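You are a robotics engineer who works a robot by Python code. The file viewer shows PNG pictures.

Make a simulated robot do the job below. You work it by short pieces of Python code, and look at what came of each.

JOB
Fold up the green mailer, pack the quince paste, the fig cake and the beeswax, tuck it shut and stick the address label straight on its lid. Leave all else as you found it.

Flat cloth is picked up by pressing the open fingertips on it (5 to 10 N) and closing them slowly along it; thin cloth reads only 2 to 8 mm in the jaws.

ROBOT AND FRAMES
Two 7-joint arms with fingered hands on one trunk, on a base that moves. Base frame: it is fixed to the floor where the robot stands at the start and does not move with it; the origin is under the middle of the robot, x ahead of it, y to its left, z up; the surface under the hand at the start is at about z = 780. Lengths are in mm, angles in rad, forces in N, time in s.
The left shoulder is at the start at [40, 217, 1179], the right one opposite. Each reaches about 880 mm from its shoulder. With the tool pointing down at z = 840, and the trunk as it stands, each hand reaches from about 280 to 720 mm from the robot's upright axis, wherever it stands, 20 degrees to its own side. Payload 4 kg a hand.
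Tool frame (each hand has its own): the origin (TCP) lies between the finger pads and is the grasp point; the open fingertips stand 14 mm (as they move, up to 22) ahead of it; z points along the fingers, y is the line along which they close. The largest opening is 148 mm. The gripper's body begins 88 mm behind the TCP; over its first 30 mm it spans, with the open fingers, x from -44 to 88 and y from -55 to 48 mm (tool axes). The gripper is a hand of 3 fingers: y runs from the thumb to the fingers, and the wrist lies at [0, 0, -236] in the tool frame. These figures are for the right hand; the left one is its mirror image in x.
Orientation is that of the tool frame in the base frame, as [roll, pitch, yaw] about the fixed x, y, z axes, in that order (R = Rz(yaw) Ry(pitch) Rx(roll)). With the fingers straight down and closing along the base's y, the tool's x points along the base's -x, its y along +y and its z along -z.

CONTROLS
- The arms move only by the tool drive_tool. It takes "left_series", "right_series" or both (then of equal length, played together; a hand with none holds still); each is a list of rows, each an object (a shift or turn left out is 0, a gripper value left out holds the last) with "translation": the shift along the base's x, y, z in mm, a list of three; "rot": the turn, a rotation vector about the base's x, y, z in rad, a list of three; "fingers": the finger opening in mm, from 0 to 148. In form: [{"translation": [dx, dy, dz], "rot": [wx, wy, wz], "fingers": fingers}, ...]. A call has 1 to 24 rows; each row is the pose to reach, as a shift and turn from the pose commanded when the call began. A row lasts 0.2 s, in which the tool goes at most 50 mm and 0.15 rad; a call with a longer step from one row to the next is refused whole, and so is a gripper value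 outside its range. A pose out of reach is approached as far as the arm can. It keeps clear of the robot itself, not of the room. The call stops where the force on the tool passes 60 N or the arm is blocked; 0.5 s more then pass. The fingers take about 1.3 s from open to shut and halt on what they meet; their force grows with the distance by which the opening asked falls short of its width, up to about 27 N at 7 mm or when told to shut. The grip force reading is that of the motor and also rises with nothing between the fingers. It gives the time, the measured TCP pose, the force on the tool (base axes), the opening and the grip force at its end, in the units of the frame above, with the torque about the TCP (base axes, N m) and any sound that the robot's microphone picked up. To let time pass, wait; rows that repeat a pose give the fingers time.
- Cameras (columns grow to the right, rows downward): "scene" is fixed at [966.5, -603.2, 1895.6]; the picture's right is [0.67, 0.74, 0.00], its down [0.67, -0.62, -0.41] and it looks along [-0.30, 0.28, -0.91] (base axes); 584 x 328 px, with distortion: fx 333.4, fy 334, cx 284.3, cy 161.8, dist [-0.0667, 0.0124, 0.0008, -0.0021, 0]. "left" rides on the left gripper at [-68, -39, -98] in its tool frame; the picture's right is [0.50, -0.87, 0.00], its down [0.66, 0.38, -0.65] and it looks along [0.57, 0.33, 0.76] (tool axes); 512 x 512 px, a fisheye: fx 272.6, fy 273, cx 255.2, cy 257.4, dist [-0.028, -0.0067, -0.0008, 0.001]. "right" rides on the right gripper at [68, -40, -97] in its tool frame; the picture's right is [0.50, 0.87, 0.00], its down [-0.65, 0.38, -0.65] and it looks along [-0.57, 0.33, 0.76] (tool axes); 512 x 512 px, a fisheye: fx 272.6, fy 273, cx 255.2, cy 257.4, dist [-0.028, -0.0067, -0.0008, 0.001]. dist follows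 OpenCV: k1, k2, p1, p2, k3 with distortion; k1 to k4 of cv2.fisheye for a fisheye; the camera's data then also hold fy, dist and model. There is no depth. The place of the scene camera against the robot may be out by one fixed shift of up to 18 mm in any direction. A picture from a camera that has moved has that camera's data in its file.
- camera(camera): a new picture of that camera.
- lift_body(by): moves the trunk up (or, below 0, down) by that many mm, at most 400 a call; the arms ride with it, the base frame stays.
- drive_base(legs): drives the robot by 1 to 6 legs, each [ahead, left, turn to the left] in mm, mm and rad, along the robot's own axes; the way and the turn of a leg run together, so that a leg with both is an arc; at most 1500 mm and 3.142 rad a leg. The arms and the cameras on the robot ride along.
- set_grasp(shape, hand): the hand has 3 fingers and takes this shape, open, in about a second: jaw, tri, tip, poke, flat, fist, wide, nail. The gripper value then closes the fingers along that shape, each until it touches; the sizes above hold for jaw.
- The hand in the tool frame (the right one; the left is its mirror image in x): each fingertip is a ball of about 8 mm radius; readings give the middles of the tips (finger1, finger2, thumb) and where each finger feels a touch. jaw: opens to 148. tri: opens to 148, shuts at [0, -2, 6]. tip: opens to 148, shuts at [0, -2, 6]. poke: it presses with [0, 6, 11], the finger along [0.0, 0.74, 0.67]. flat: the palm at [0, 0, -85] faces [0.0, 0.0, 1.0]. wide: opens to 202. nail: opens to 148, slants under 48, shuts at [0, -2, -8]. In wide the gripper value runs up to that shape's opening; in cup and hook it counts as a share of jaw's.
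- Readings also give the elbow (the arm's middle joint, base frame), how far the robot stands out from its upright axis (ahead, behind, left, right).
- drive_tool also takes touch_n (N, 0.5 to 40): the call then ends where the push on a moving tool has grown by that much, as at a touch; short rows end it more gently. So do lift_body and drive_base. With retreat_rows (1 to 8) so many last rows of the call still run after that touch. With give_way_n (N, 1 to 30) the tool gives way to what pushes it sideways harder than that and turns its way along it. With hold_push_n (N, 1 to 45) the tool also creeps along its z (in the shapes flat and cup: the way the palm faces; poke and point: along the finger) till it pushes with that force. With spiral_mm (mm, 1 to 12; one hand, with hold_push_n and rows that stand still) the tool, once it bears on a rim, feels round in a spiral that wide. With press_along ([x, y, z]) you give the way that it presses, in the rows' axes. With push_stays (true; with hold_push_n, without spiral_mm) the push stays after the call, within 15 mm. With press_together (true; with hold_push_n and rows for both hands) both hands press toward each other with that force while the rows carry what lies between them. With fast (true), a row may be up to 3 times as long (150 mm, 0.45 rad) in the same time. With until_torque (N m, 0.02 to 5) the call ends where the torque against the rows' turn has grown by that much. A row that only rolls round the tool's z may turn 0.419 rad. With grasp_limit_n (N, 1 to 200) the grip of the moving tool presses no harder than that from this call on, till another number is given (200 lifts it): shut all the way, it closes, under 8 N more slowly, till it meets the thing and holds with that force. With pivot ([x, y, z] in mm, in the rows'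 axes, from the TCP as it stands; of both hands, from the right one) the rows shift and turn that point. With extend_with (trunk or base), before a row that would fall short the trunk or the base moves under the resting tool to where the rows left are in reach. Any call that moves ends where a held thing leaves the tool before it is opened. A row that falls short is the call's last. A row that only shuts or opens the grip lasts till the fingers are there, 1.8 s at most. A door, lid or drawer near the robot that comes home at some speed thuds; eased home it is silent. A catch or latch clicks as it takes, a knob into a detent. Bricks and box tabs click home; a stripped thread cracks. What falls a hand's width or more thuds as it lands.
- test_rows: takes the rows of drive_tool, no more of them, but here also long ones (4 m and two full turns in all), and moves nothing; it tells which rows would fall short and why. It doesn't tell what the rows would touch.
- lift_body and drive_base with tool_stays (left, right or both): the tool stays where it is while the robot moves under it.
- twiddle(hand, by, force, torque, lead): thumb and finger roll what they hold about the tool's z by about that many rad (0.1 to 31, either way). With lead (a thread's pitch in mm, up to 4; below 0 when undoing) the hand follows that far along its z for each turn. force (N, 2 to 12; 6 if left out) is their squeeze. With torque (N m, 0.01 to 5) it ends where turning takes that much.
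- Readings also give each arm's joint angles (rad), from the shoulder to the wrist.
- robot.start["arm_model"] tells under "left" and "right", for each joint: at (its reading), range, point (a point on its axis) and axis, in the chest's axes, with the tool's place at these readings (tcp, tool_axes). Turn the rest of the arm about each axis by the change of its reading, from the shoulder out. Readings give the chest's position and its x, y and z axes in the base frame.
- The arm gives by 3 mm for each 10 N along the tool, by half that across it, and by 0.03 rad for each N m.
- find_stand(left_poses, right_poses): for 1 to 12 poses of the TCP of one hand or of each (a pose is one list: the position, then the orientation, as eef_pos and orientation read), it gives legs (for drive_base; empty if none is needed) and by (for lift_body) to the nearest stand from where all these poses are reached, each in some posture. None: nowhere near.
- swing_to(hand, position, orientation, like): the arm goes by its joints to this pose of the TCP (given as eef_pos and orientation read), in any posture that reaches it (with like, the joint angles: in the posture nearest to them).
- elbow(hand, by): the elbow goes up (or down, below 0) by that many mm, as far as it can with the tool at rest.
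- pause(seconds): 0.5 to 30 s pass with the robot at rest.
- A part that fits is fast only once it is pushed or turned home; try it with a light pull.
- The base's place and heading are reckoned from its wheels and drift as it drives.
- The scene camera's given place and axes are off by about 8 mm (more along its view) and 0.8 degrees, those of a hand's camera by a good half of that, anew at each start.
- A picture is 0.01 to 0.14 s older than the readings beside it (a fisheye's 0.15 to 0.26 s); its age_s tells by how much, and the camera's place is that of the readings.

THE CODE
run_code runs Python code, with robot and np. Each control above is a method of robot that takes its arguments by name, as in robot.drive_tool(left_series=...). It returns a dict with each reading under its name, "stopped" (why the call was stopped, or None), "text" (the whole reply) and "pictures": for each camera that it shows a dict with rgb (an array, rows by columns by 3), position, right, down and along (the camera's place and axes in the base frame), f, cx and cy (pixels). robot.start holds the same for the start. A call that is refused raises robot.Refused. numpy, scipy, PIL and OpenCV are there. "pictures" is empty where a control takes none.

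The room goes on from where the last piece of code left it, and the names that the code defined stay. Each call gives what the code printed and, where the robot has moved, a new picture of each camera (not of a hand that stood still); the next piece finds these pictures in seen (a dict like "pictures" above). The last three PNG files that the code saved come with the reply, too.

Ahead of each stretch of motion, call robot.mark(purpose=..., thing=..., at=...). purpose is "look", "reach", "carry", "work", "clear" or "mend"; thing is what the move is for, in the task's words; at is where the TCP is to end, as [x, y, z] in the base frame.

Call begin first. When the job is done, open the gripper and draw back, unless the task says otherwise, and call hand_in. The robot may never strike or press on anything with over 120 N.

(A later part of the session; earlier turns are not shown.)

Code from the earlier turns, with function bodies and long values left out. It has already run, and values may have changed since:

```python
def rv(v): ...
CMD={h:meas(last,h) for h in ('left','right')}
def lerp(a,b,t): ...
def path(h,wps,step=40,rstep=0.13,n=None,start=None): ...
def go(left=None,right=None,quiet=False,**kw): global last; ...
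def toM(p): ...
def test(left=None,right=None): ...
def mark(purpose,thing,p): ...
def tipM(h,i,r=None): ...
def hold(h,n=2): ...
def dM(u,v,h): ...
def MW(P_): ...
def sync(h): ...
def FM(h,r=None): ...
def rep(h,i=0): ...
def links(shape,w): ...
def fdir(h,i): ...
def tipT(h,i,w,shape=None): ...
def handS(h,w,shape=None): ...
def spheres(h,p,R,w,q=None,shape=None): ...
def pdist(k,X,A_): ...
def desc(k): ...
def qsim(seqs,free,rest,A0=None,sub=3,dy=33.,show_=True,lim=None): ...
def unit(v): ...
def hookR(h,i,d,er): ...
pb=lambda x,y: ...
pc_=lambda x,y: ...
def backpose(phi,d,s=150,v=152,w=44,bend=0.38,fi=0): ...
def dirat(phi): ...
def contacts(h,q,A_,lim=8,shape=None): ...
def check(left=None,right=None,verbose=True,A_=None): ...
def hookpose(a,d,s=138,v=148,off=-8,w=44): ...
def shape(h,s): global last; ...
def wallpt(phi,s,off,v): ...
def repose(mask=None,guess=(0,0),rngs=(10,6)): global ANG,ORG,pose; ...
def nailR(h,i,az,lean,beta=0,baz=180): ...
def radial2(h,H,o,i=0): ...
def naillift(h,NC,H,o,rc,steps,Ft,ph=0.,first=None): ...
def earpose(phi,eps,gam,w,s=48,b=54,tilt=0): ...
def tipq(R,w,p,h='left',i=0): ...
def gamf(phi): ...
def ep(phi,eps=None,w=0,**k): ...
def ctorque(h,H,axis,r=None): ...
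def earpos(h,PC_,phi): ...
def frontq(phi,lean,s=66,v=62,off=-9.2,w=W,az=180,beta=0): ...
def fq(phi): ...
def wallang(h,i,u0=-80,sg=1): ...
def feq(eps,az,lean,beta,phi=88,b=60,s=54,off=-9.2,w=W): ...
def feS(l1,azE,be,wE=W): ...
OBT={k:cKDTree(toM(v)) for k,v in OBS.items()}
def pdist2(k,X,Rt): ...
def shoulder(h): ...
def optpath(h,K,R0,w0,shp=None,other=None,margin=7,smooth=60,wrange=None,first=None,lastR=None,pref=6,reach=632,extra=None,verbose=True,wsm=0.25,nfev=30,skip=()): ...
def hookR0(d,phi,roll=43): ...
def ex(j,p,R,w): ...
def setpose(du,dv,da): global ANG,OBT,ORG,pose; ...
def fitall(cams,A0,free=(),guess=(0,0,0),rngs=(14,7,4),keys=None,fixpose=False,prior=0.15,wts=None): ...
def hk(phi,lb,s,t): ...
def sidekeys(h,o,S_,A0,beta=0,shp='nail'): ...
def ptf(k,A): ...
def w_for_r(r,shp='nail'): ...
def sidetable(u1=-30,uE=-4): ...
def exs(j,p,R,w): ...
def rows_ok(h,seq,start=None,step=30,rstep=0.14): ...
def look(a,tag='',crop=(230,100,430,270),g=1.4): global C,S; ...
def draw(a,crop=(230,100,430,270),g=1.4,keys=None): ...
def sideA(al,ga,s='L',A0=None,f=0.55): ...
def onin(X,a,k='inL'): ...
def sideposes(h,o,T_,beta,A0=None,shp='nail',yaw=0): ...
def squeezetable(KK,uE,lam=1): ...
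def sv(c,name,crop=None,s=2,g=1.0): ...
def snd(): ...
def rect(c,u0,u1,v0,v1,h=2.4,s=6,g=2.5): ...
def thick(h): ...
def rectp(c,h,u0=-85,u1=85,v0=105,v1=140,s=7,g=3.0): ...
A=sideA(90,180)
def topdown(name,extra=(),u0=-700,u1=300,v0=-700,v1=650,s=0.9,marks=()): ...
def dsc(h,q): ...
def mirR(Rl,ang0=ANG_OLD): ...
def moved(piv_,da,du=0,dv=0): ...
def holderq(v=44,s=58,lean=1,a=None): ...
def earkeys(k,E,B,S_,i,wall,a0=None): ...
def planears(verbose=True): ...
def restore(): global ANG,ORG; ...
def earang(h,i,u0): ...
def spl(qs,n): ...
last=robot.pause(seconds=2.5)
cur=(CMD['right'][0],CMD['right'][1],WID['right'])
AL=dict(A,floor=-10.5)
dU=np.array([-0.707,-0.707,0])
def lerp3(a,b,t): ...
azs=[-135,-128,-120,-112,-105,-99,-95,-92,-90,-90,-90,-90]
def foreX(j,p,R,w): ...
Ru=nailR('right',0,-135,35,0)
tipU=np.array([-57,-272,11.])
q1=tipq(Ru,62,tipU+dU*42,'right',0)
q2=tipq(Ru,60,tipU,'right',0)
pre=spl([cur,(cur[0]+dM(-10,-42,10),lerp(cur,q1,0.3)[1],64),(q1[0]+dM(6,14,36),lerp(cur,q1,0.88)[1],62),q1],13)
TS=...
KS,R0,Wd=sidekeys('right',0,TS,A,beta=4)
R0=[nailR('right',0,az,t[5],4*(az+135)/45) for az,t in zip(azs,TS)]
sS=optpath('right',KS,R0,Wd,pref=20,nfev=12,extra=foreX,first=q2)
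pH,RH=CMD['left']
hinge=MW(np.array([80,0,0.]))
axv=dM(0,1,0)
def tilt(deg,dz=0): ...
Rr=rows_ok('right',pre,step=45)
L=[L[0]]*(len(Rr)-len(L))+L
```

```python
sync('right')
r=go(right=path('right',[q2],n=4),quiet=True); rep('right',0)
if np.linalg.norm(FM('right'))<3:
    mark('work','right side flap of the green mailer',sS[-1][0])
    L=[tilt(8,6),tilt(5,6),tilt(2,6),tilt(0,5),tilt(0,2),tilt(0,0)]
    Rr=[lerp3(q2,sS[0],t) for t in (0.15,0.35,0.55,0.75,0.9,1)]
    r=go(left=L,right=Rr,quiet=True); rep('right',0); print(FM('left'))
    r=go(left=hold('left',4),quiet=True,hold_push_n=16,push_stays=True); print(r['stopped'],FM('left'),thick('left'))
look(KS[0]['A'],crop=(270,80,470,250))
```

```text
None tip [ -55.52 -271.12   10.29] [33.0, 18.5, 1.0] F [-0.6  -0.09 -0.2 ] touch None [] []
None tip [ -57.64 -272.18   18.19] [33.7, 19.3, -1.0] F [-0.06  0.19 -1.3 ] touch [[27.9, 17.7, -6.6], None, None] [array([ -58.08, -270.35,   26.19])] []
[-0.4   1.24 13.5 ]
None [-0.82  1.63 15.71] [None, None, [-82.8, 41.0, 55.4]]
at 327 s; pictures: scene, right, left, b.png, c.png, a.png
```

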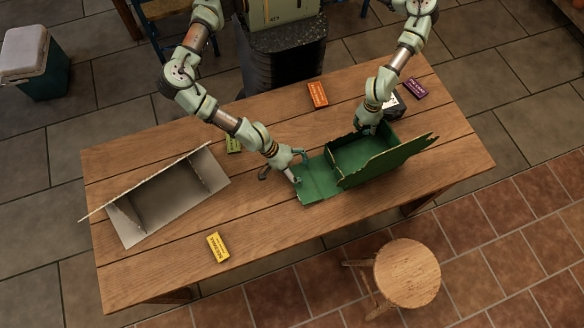

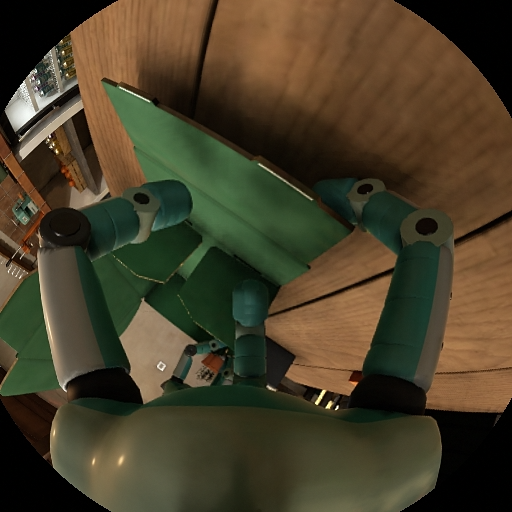

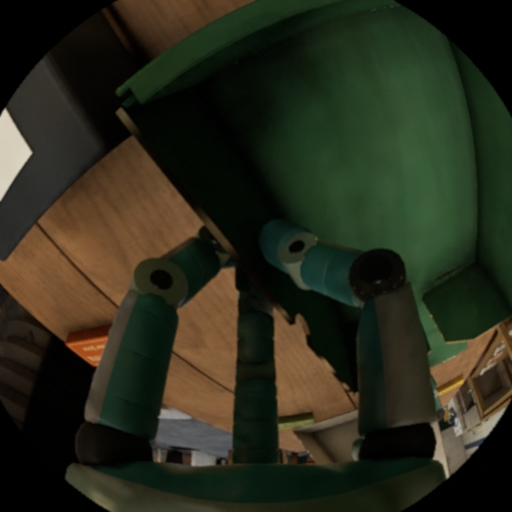

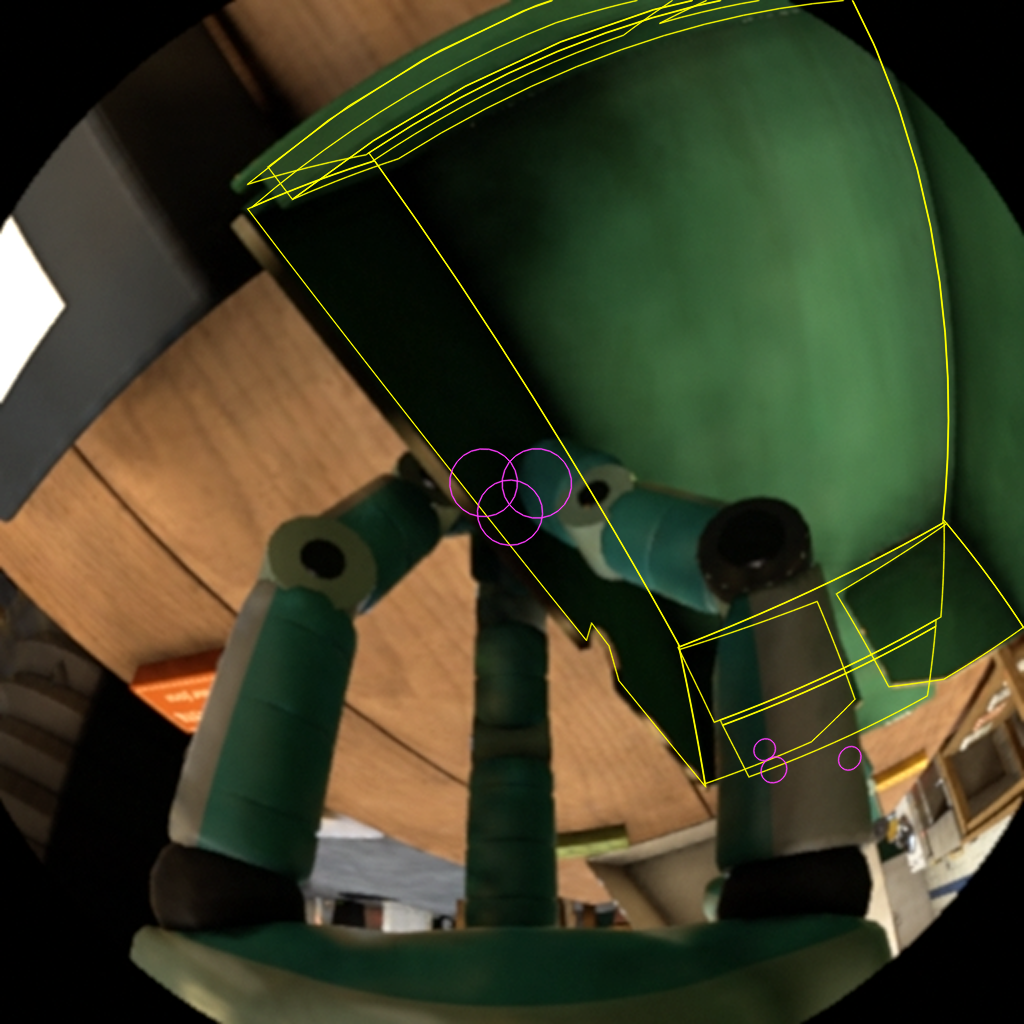

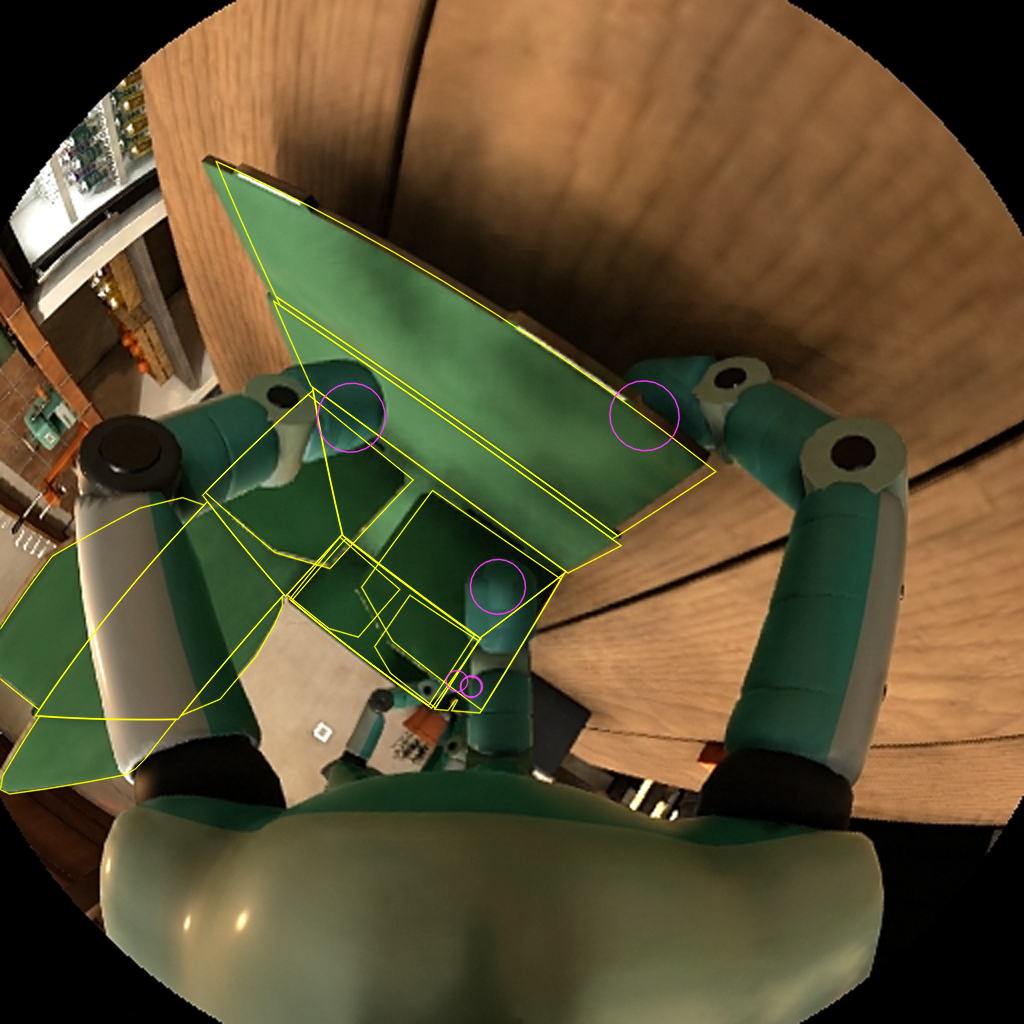

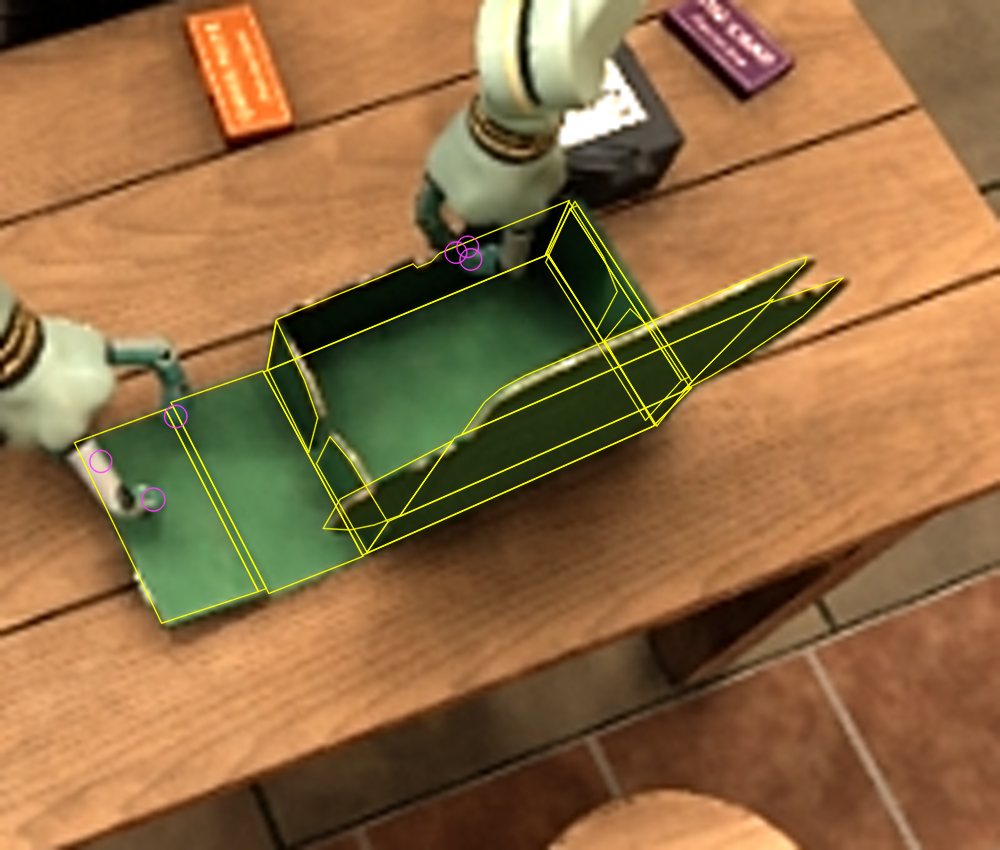

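```python
r=go(right=rows_ok('right',sS[1:6],step=22),quiet=True); rep('right',0); print(FM('left'),KS[5]['p'])
look(KS[5]['A'],crop=(270,80,470,250))
```

```text
None tip [ -40.44 -162.14  133.41] [30.7, 18.6, -3.8] F [ 0.6  -0.23  0.  ] touch [[26.3, 20.1, 4.2], None, None] [array([ -42.13, -154.65,  128.24])] []
[-1.24  2.54 17.1 ] [ -40.   -162.02  133.4 ]
at 330 s; pictures: scene, right, b.png, c.png, a.png
```

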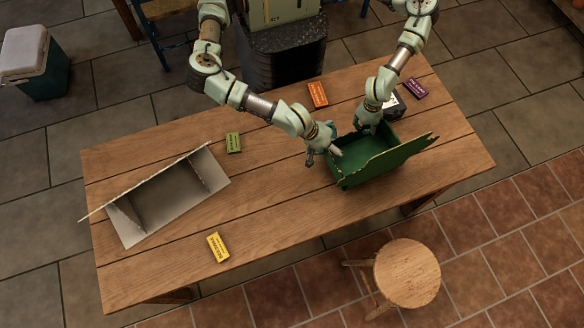

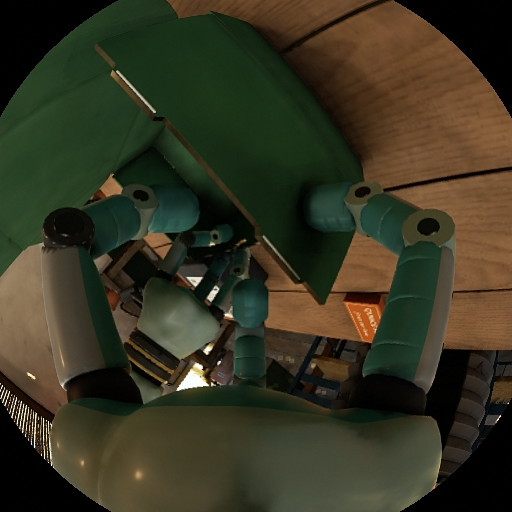

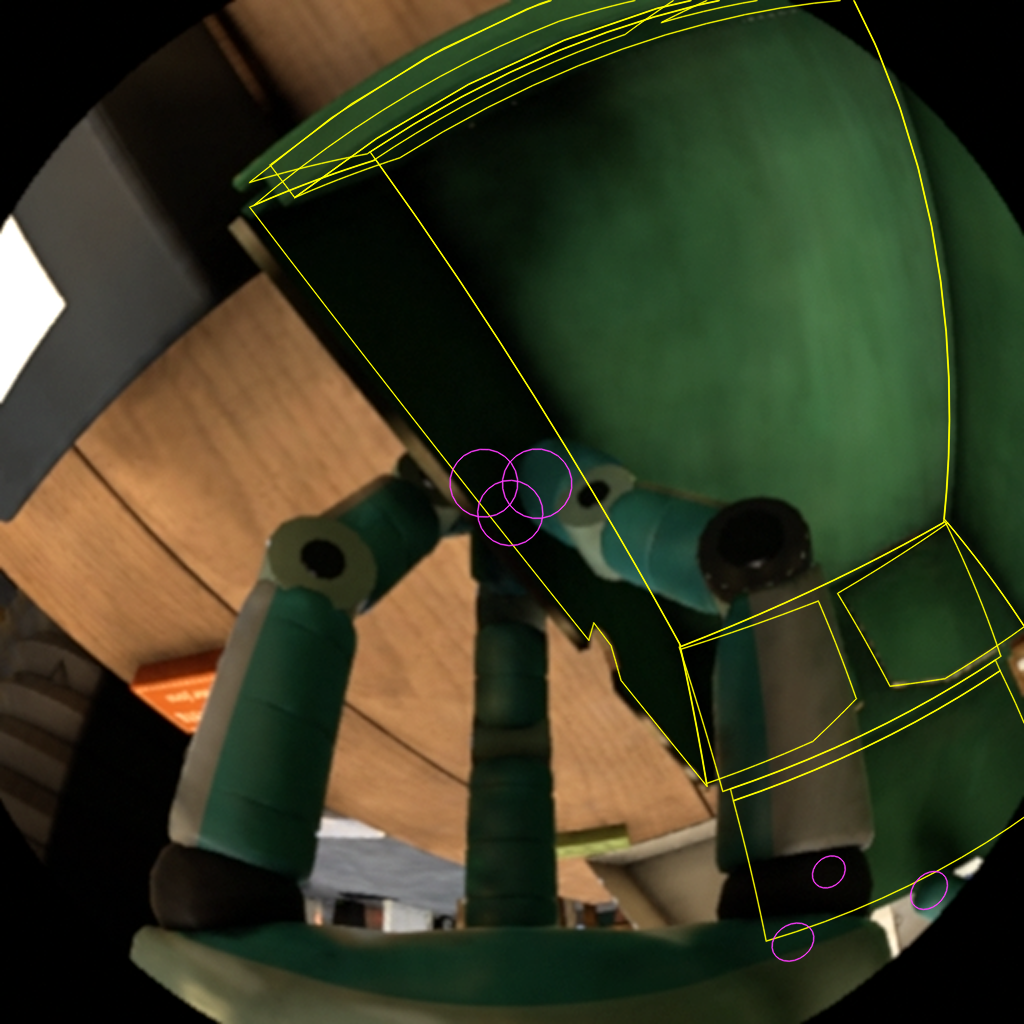

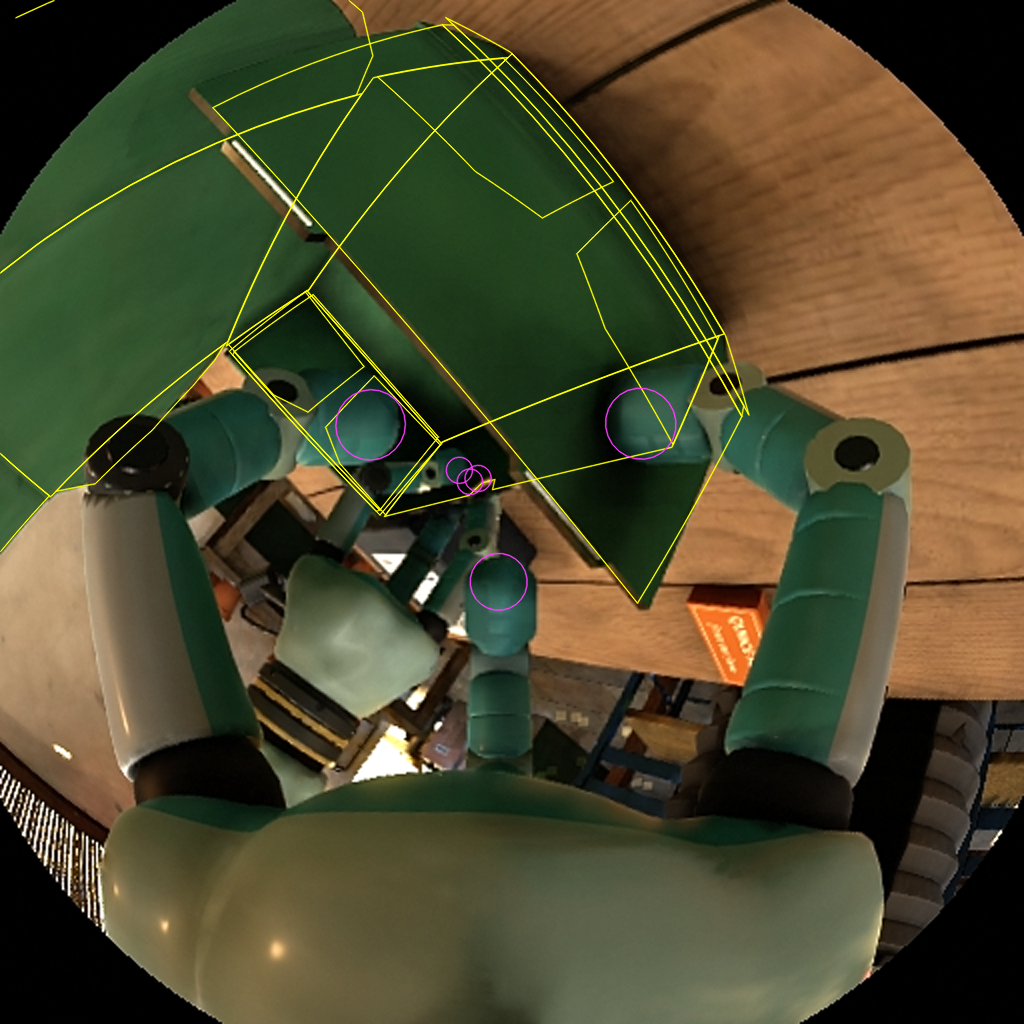

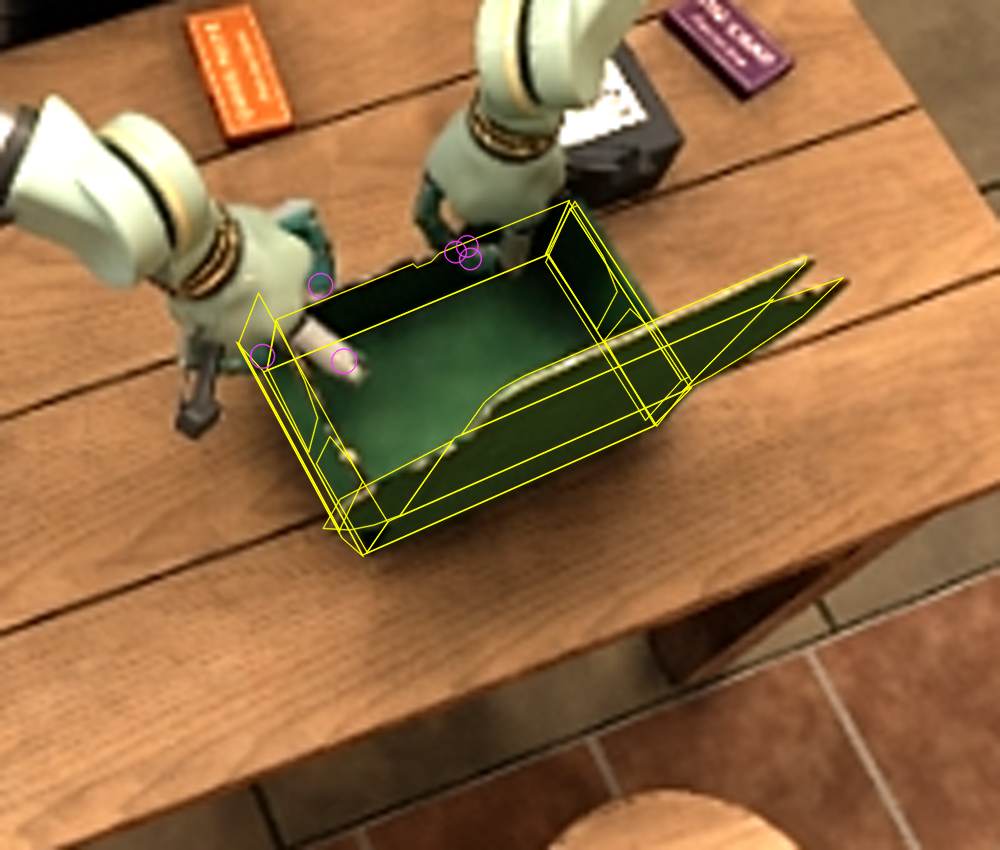

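```python
r=go(right=rows_ok('right',sS[6:],step=20,rstep=0.1),quiet=True); rep('right',0); print(FM('left'),KS[-1]['p'],last['right_fingertips'],last['right_width'])
look(KS[-1]['A'],crop=(270,80,470,250))
```

```text
None tip [-16.82 -81.31 117.16] [11.9, 7.0, -14.8] F [-5.03 -0.05  4.  ] touch [[31.9, 19.2, -8.4], [-12.8, 10.6, -3.7], None] [array([-16.1 , -99.07, 100.62]), array([-32.24, -58.84, 115.27])] []
[-0.34  0.73 15.9 ] [-16.   -83.8  107.25] [[11.9, 7.0, -14.8], [-19.0, 9.3, -10.5], [-0.1, -16.8, -12.3]] 28.2
at 332 s; pictures: scene, right, b.png, c.png, a.png
```

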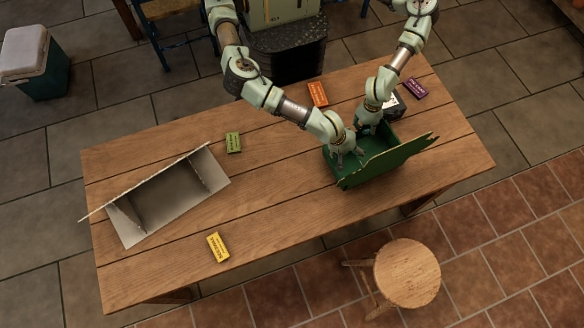

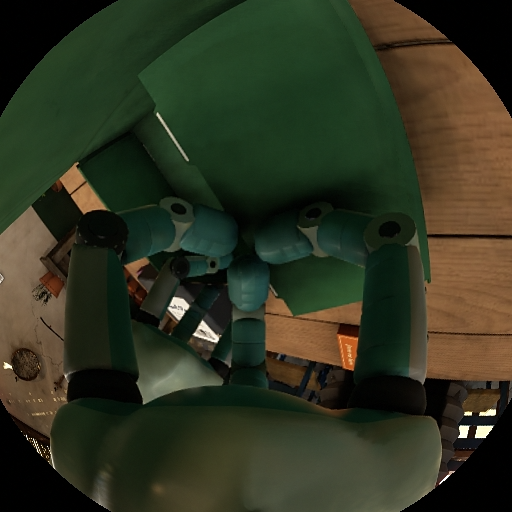

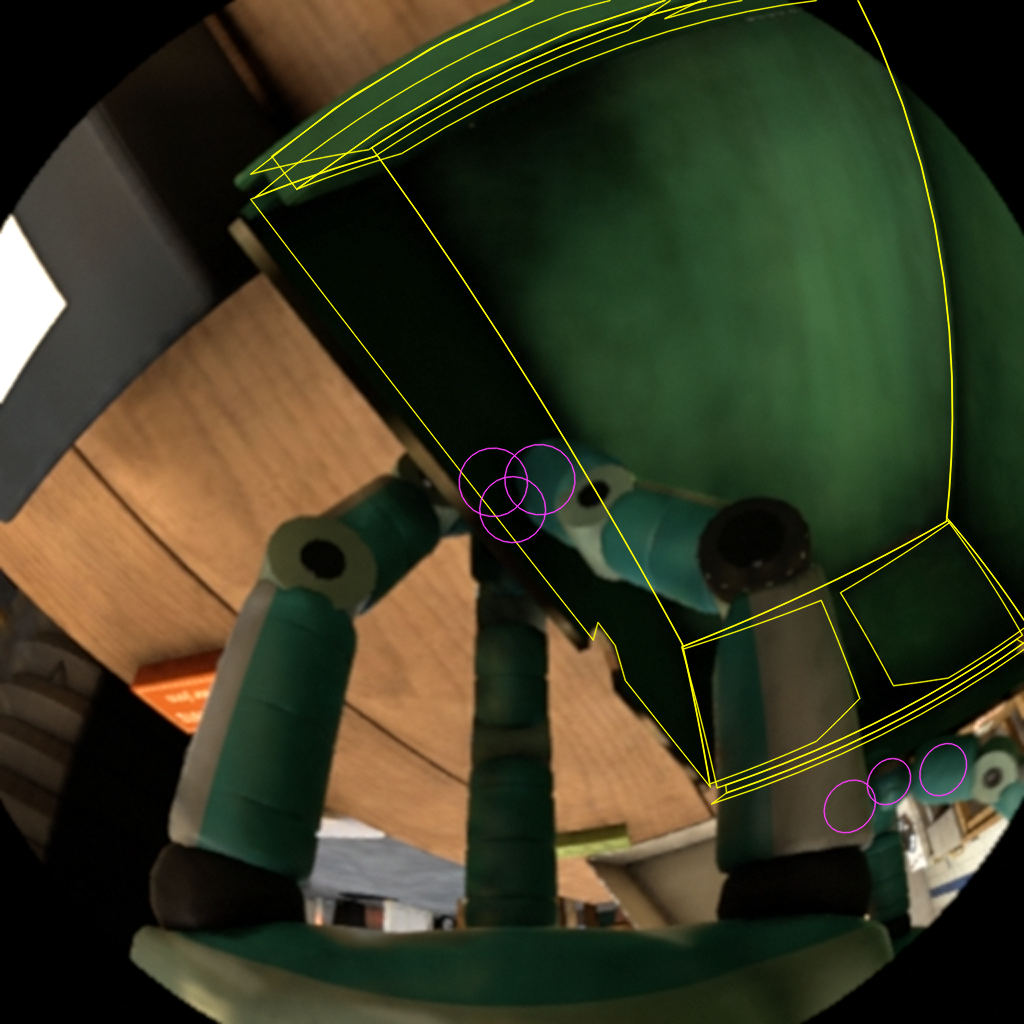

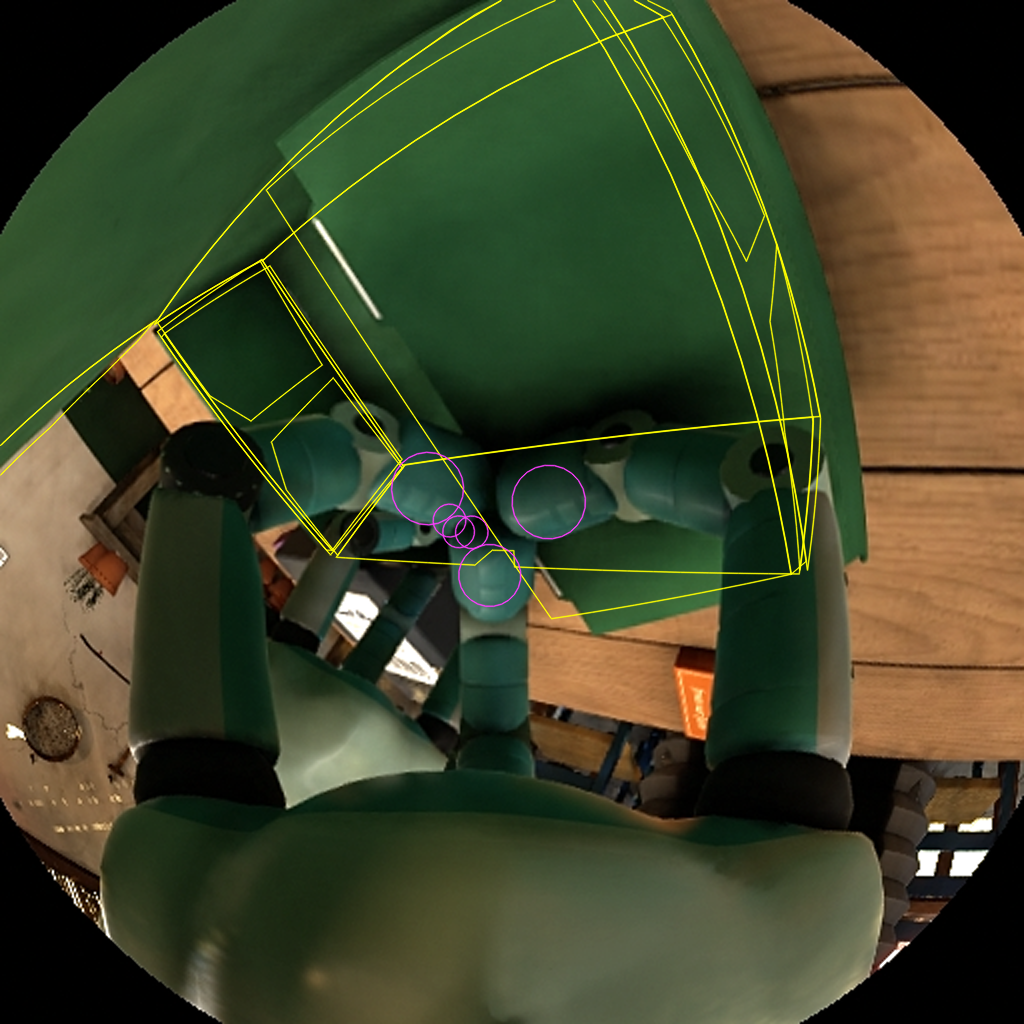

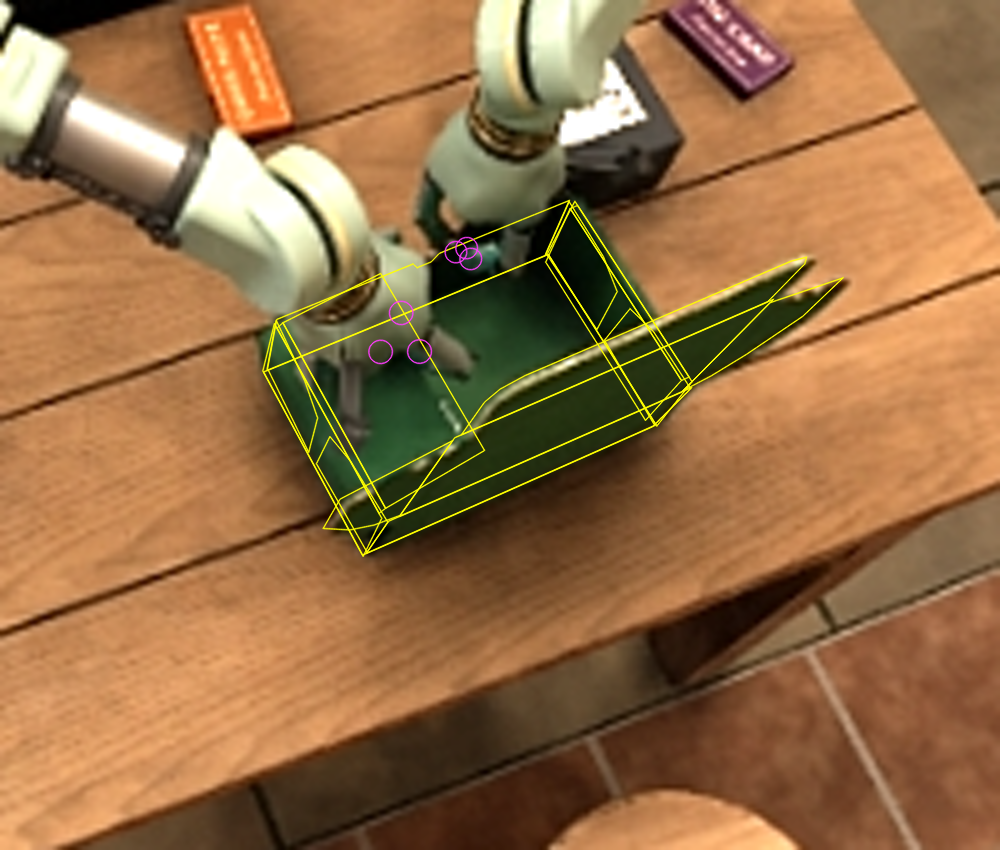

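```python
a=sideA(83,76,'R'); print([ (onin(tipM('right',i),a,'inR')).round(1) for i in range(3)],[onin(x,a,'inR').round(1) for x in thick('right') if x])
TA=[(86,75,'i',73,12,24,-15),(88,74,'i',71,4,18,-14),(89,74,'i',70,4,13,-13),(89,74,'i',69,4,9,-12)]
sA,aA=sideposes('right',0,TA,5)
print(toM(CMD['right'][0]))
for q,a_ in zip(sA,aA): print(toM(q[0]).round(1),contacts('right',q,a_,8))
check(None,sA)
r=go(right=rows_ok('right',sA,step=10,rstep=0.07)+[sA[-1]],quiet=True); rep('right',0); print(FM('left'),last['right_fingertips'],last['right_width'])
print([ (onin(tipM('right',i),aA[-1],'inR')).round(1) for i in range(3)])
look(aA[-1],crop=(270,80,470,250))
```

```text
[array([-16.8,  58.8, -11.9]), array([-34.9,  84.2,  -9.4]), array([ -2.9,  81.6, -13. ])] [array([-16.1,  36.2,  -2.9]), array([-32.2,  79.1,  -2.1])]
[-16.15 -64.64 108.37]
[-14.1 -64.4 107.7] ['inR~f0.2 -2']
[-13.2 -61.9 106.9] ['inR~f1.2 -1']
[-12.2 -61.6 105.7] ['inR~f1.2 -1']
[-11.2 -63.2 105.6] ['inR~f1.2 -1']
4 rows {'r -ik': (-0.1, 1), 'r table': (97, 0, 'f0.1'), 'hands': (42, 2, 'palm', 'f1.0')}
  right [ 1.77 -0.06 -2.13  0.86 -1.33  1.33 -0.2 ] elbow [-252. -261.  398.]
None tip [ -9.41 -73.2  110.06] [8.5, 4.8, -7.6] F [-0.19 -0.06  0.9 ] touch [None, [-14.1, 3.4, -1.3], None] [array([-19.14, -52.17, 106.11])] []
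[-0.67 -0.53 15.9 ] [[8.5, 4.8, -7.6], [-8.6, 4.8, -7.4], [0.9, -9.8, -7.9]] 3.7
[array([-9.4, 55.1, -9.2]), array([-18.1,  69.5,  -6.1]), array([-0.8, 69.1, -8.3])]
at 335 s; pictures: scene, right, b.png, c.png, a.png
```

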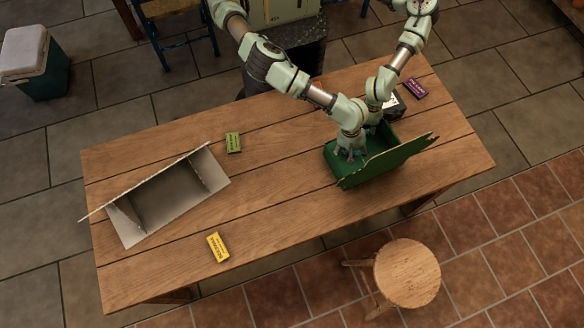

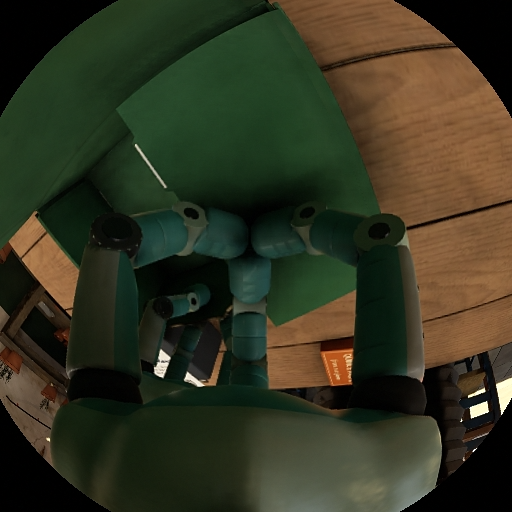

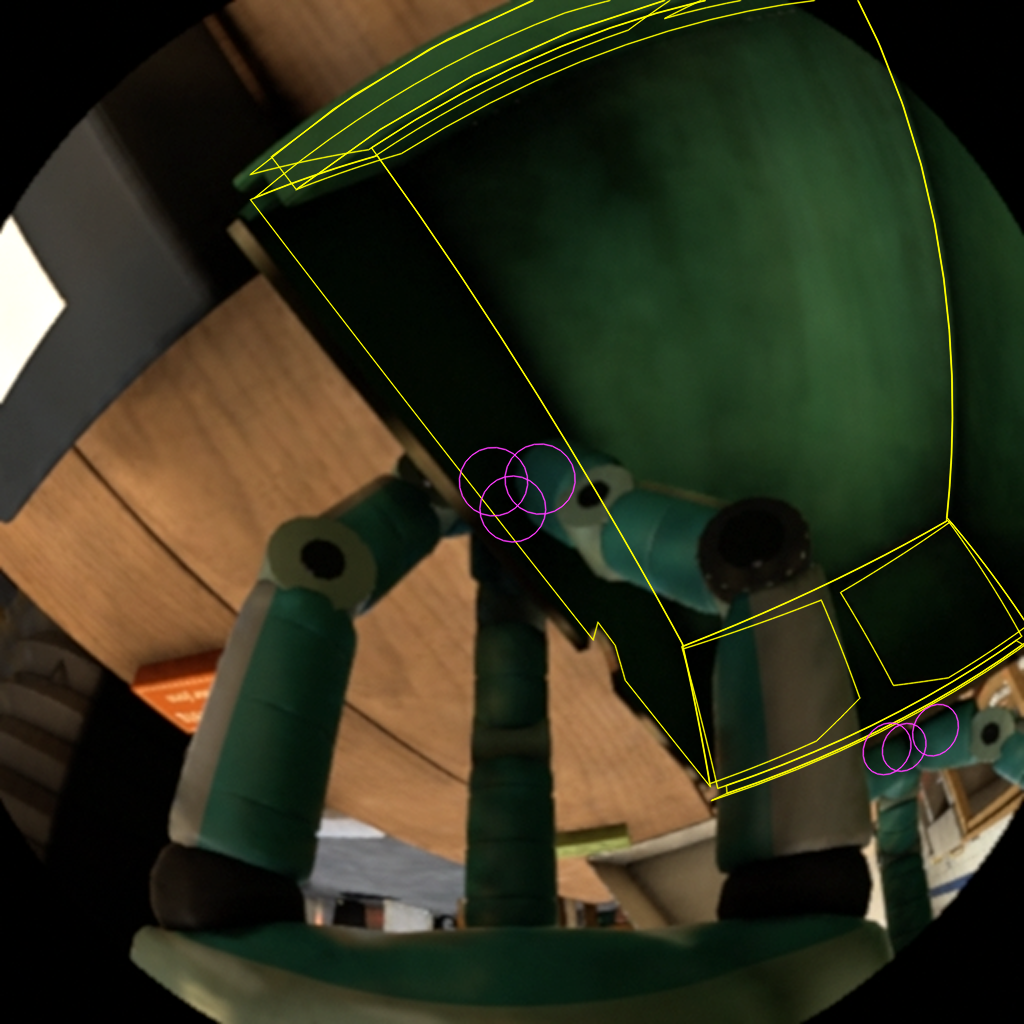

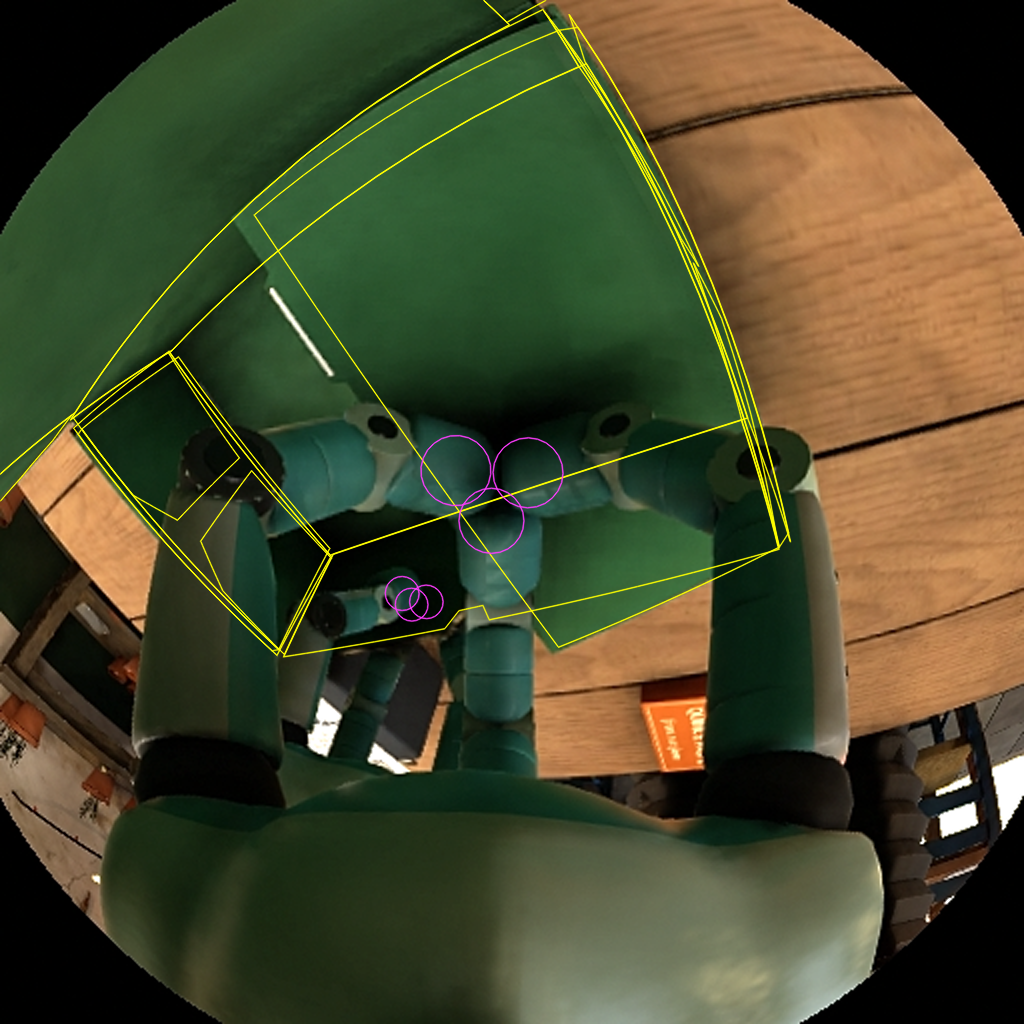

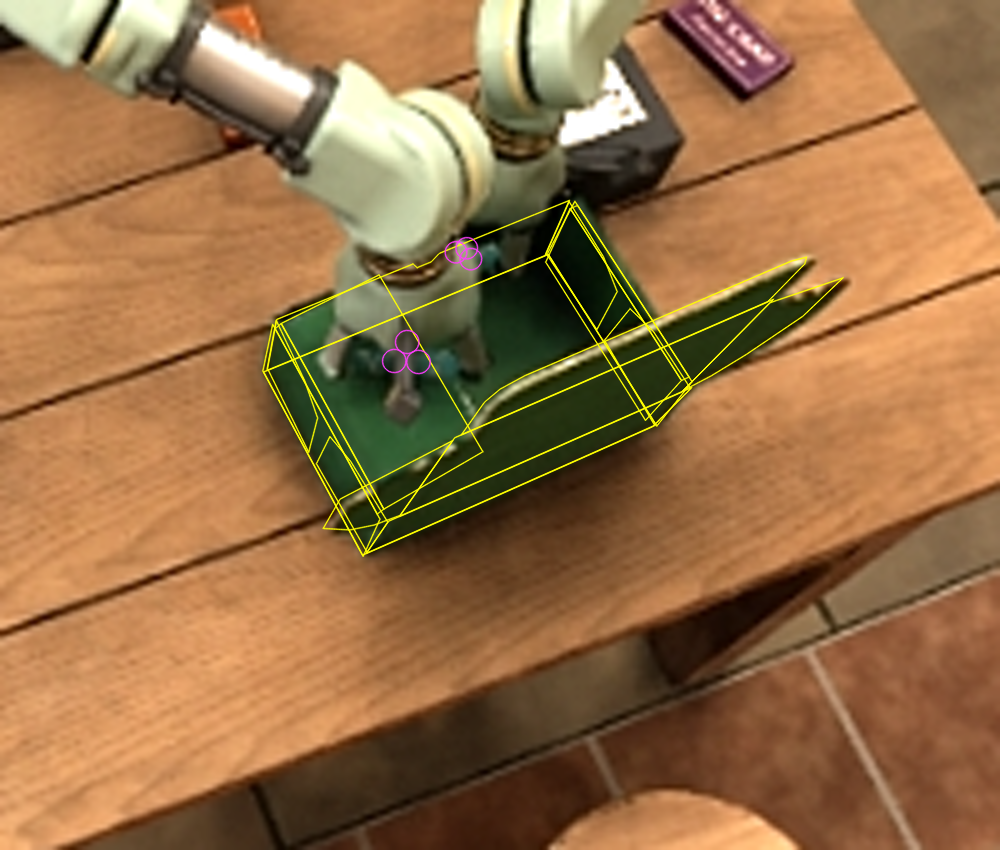

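```python
TO=[(89.5,74,'i',68,16,7,-10),(89.5,74,'i',67,28,5,-8),(89.5,74,'i',66,40,4,-6),(89.5,74,'i',65.5,52,3,-5),(89.5,75,'i',65,64,3,-3),(89.5,76,'i',64.5,76,3,-2),(89.5,77,'i',64,88,3,-1),(89.5,78,'i',64,100,3,0),(89.5,80,'i',64,110,3,0)]
sO,aO=sideposes('right',0,TO,5)
for q,a_ in zip(sO,aO): print(toM(q[0]).round(1),contacts('right',q,a_,8),toM(q[0]+q[1]@tipT('right',0,q[2])).round())
check(None,sO)
r=go(right=sO+[sO[-1]],quiet=True); rep('right',0); print(FM('left'),last['right_fingertips'],last['right_width'])
print([ (onin(tipM('right',i),aO[-1],'inR')).round(1) for i in range(3)],[tipM('right',i) for i in range(3)])
look(aO[-1],crop=(270,80,470,250))
```

```text
[ -9.2 -66.6 104.5] ['inR~f1.2 -1'] [-10. -83. 110.]
[ -7.2 -70.9 104.1] ['inR~f1.2 -2'] [ -8. -93. 110.]
[ -5.2 -75.2 103.8] ['inR~f1.2 -2'] [  -6. -104.  110.]
[ -4.5 -79.  107.3] ['inR~f1.2 -2'] [  -5. -113.  110.]
[ -3.  -82.  111.3] ['inR~f1.2 -3'] [  -3. -121.  108.]
[ -2.3 -85.4 113.7] ['inR~f1.2 -3', 'duR~cam 8'] [  -2. -131.  107.]
[ -1.4 -88.5 113.5] ['inR~f1.2 -4', 'duR~cam 7'] [  -1. -140.  105.]
[ -0.4 -91.1 112.3] ['inR~f1.2 -4', 'duR~cam 6'] [   0. -149.  103.]
[ -0.4 -92.7 109.9] ['inR~f1.2 -5', 'duR~cam 5'] [   0. -155.  101.]
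9 rows {'r -ik': (-0.2, 2), 'r table': (93, 8, 'f0.2'), 'hands': (40, 1, 'palm', 'f1.0')}
  right [ 1.78 -0.09 -2.2   0.78 -1.36  1.43 -0.28] elbow [-252. -251.  400.]
None tip [   3.88 -154.47   99.13] [55.3, 31.2, 6.0] F [-0.48 -0.47  1.  ] touch [None, [-70.0, 34.7, 12.8], None] [array([-61.34, -47.45,  92.01])] []
[-1.3  -0.21 14.8 ] [[55.3, 31.2, 6.0], [-63.3, 37.2, 5.3], [-0.2, -62.4, 6.2]] 115.3
[array([  3.9, -29.1, -19.9]), array([-60.8,  68.8,  -1.8]), array([ 56.7,  65.7, -11.5])] [array([   3.88, -154.47,   99.13]), array([-60.78, -54.86,  99.23]), array([ 56.68, -59.75, 108.24])]
at 338 s; pictures: scene, right, b.png, c.png, a.png
```

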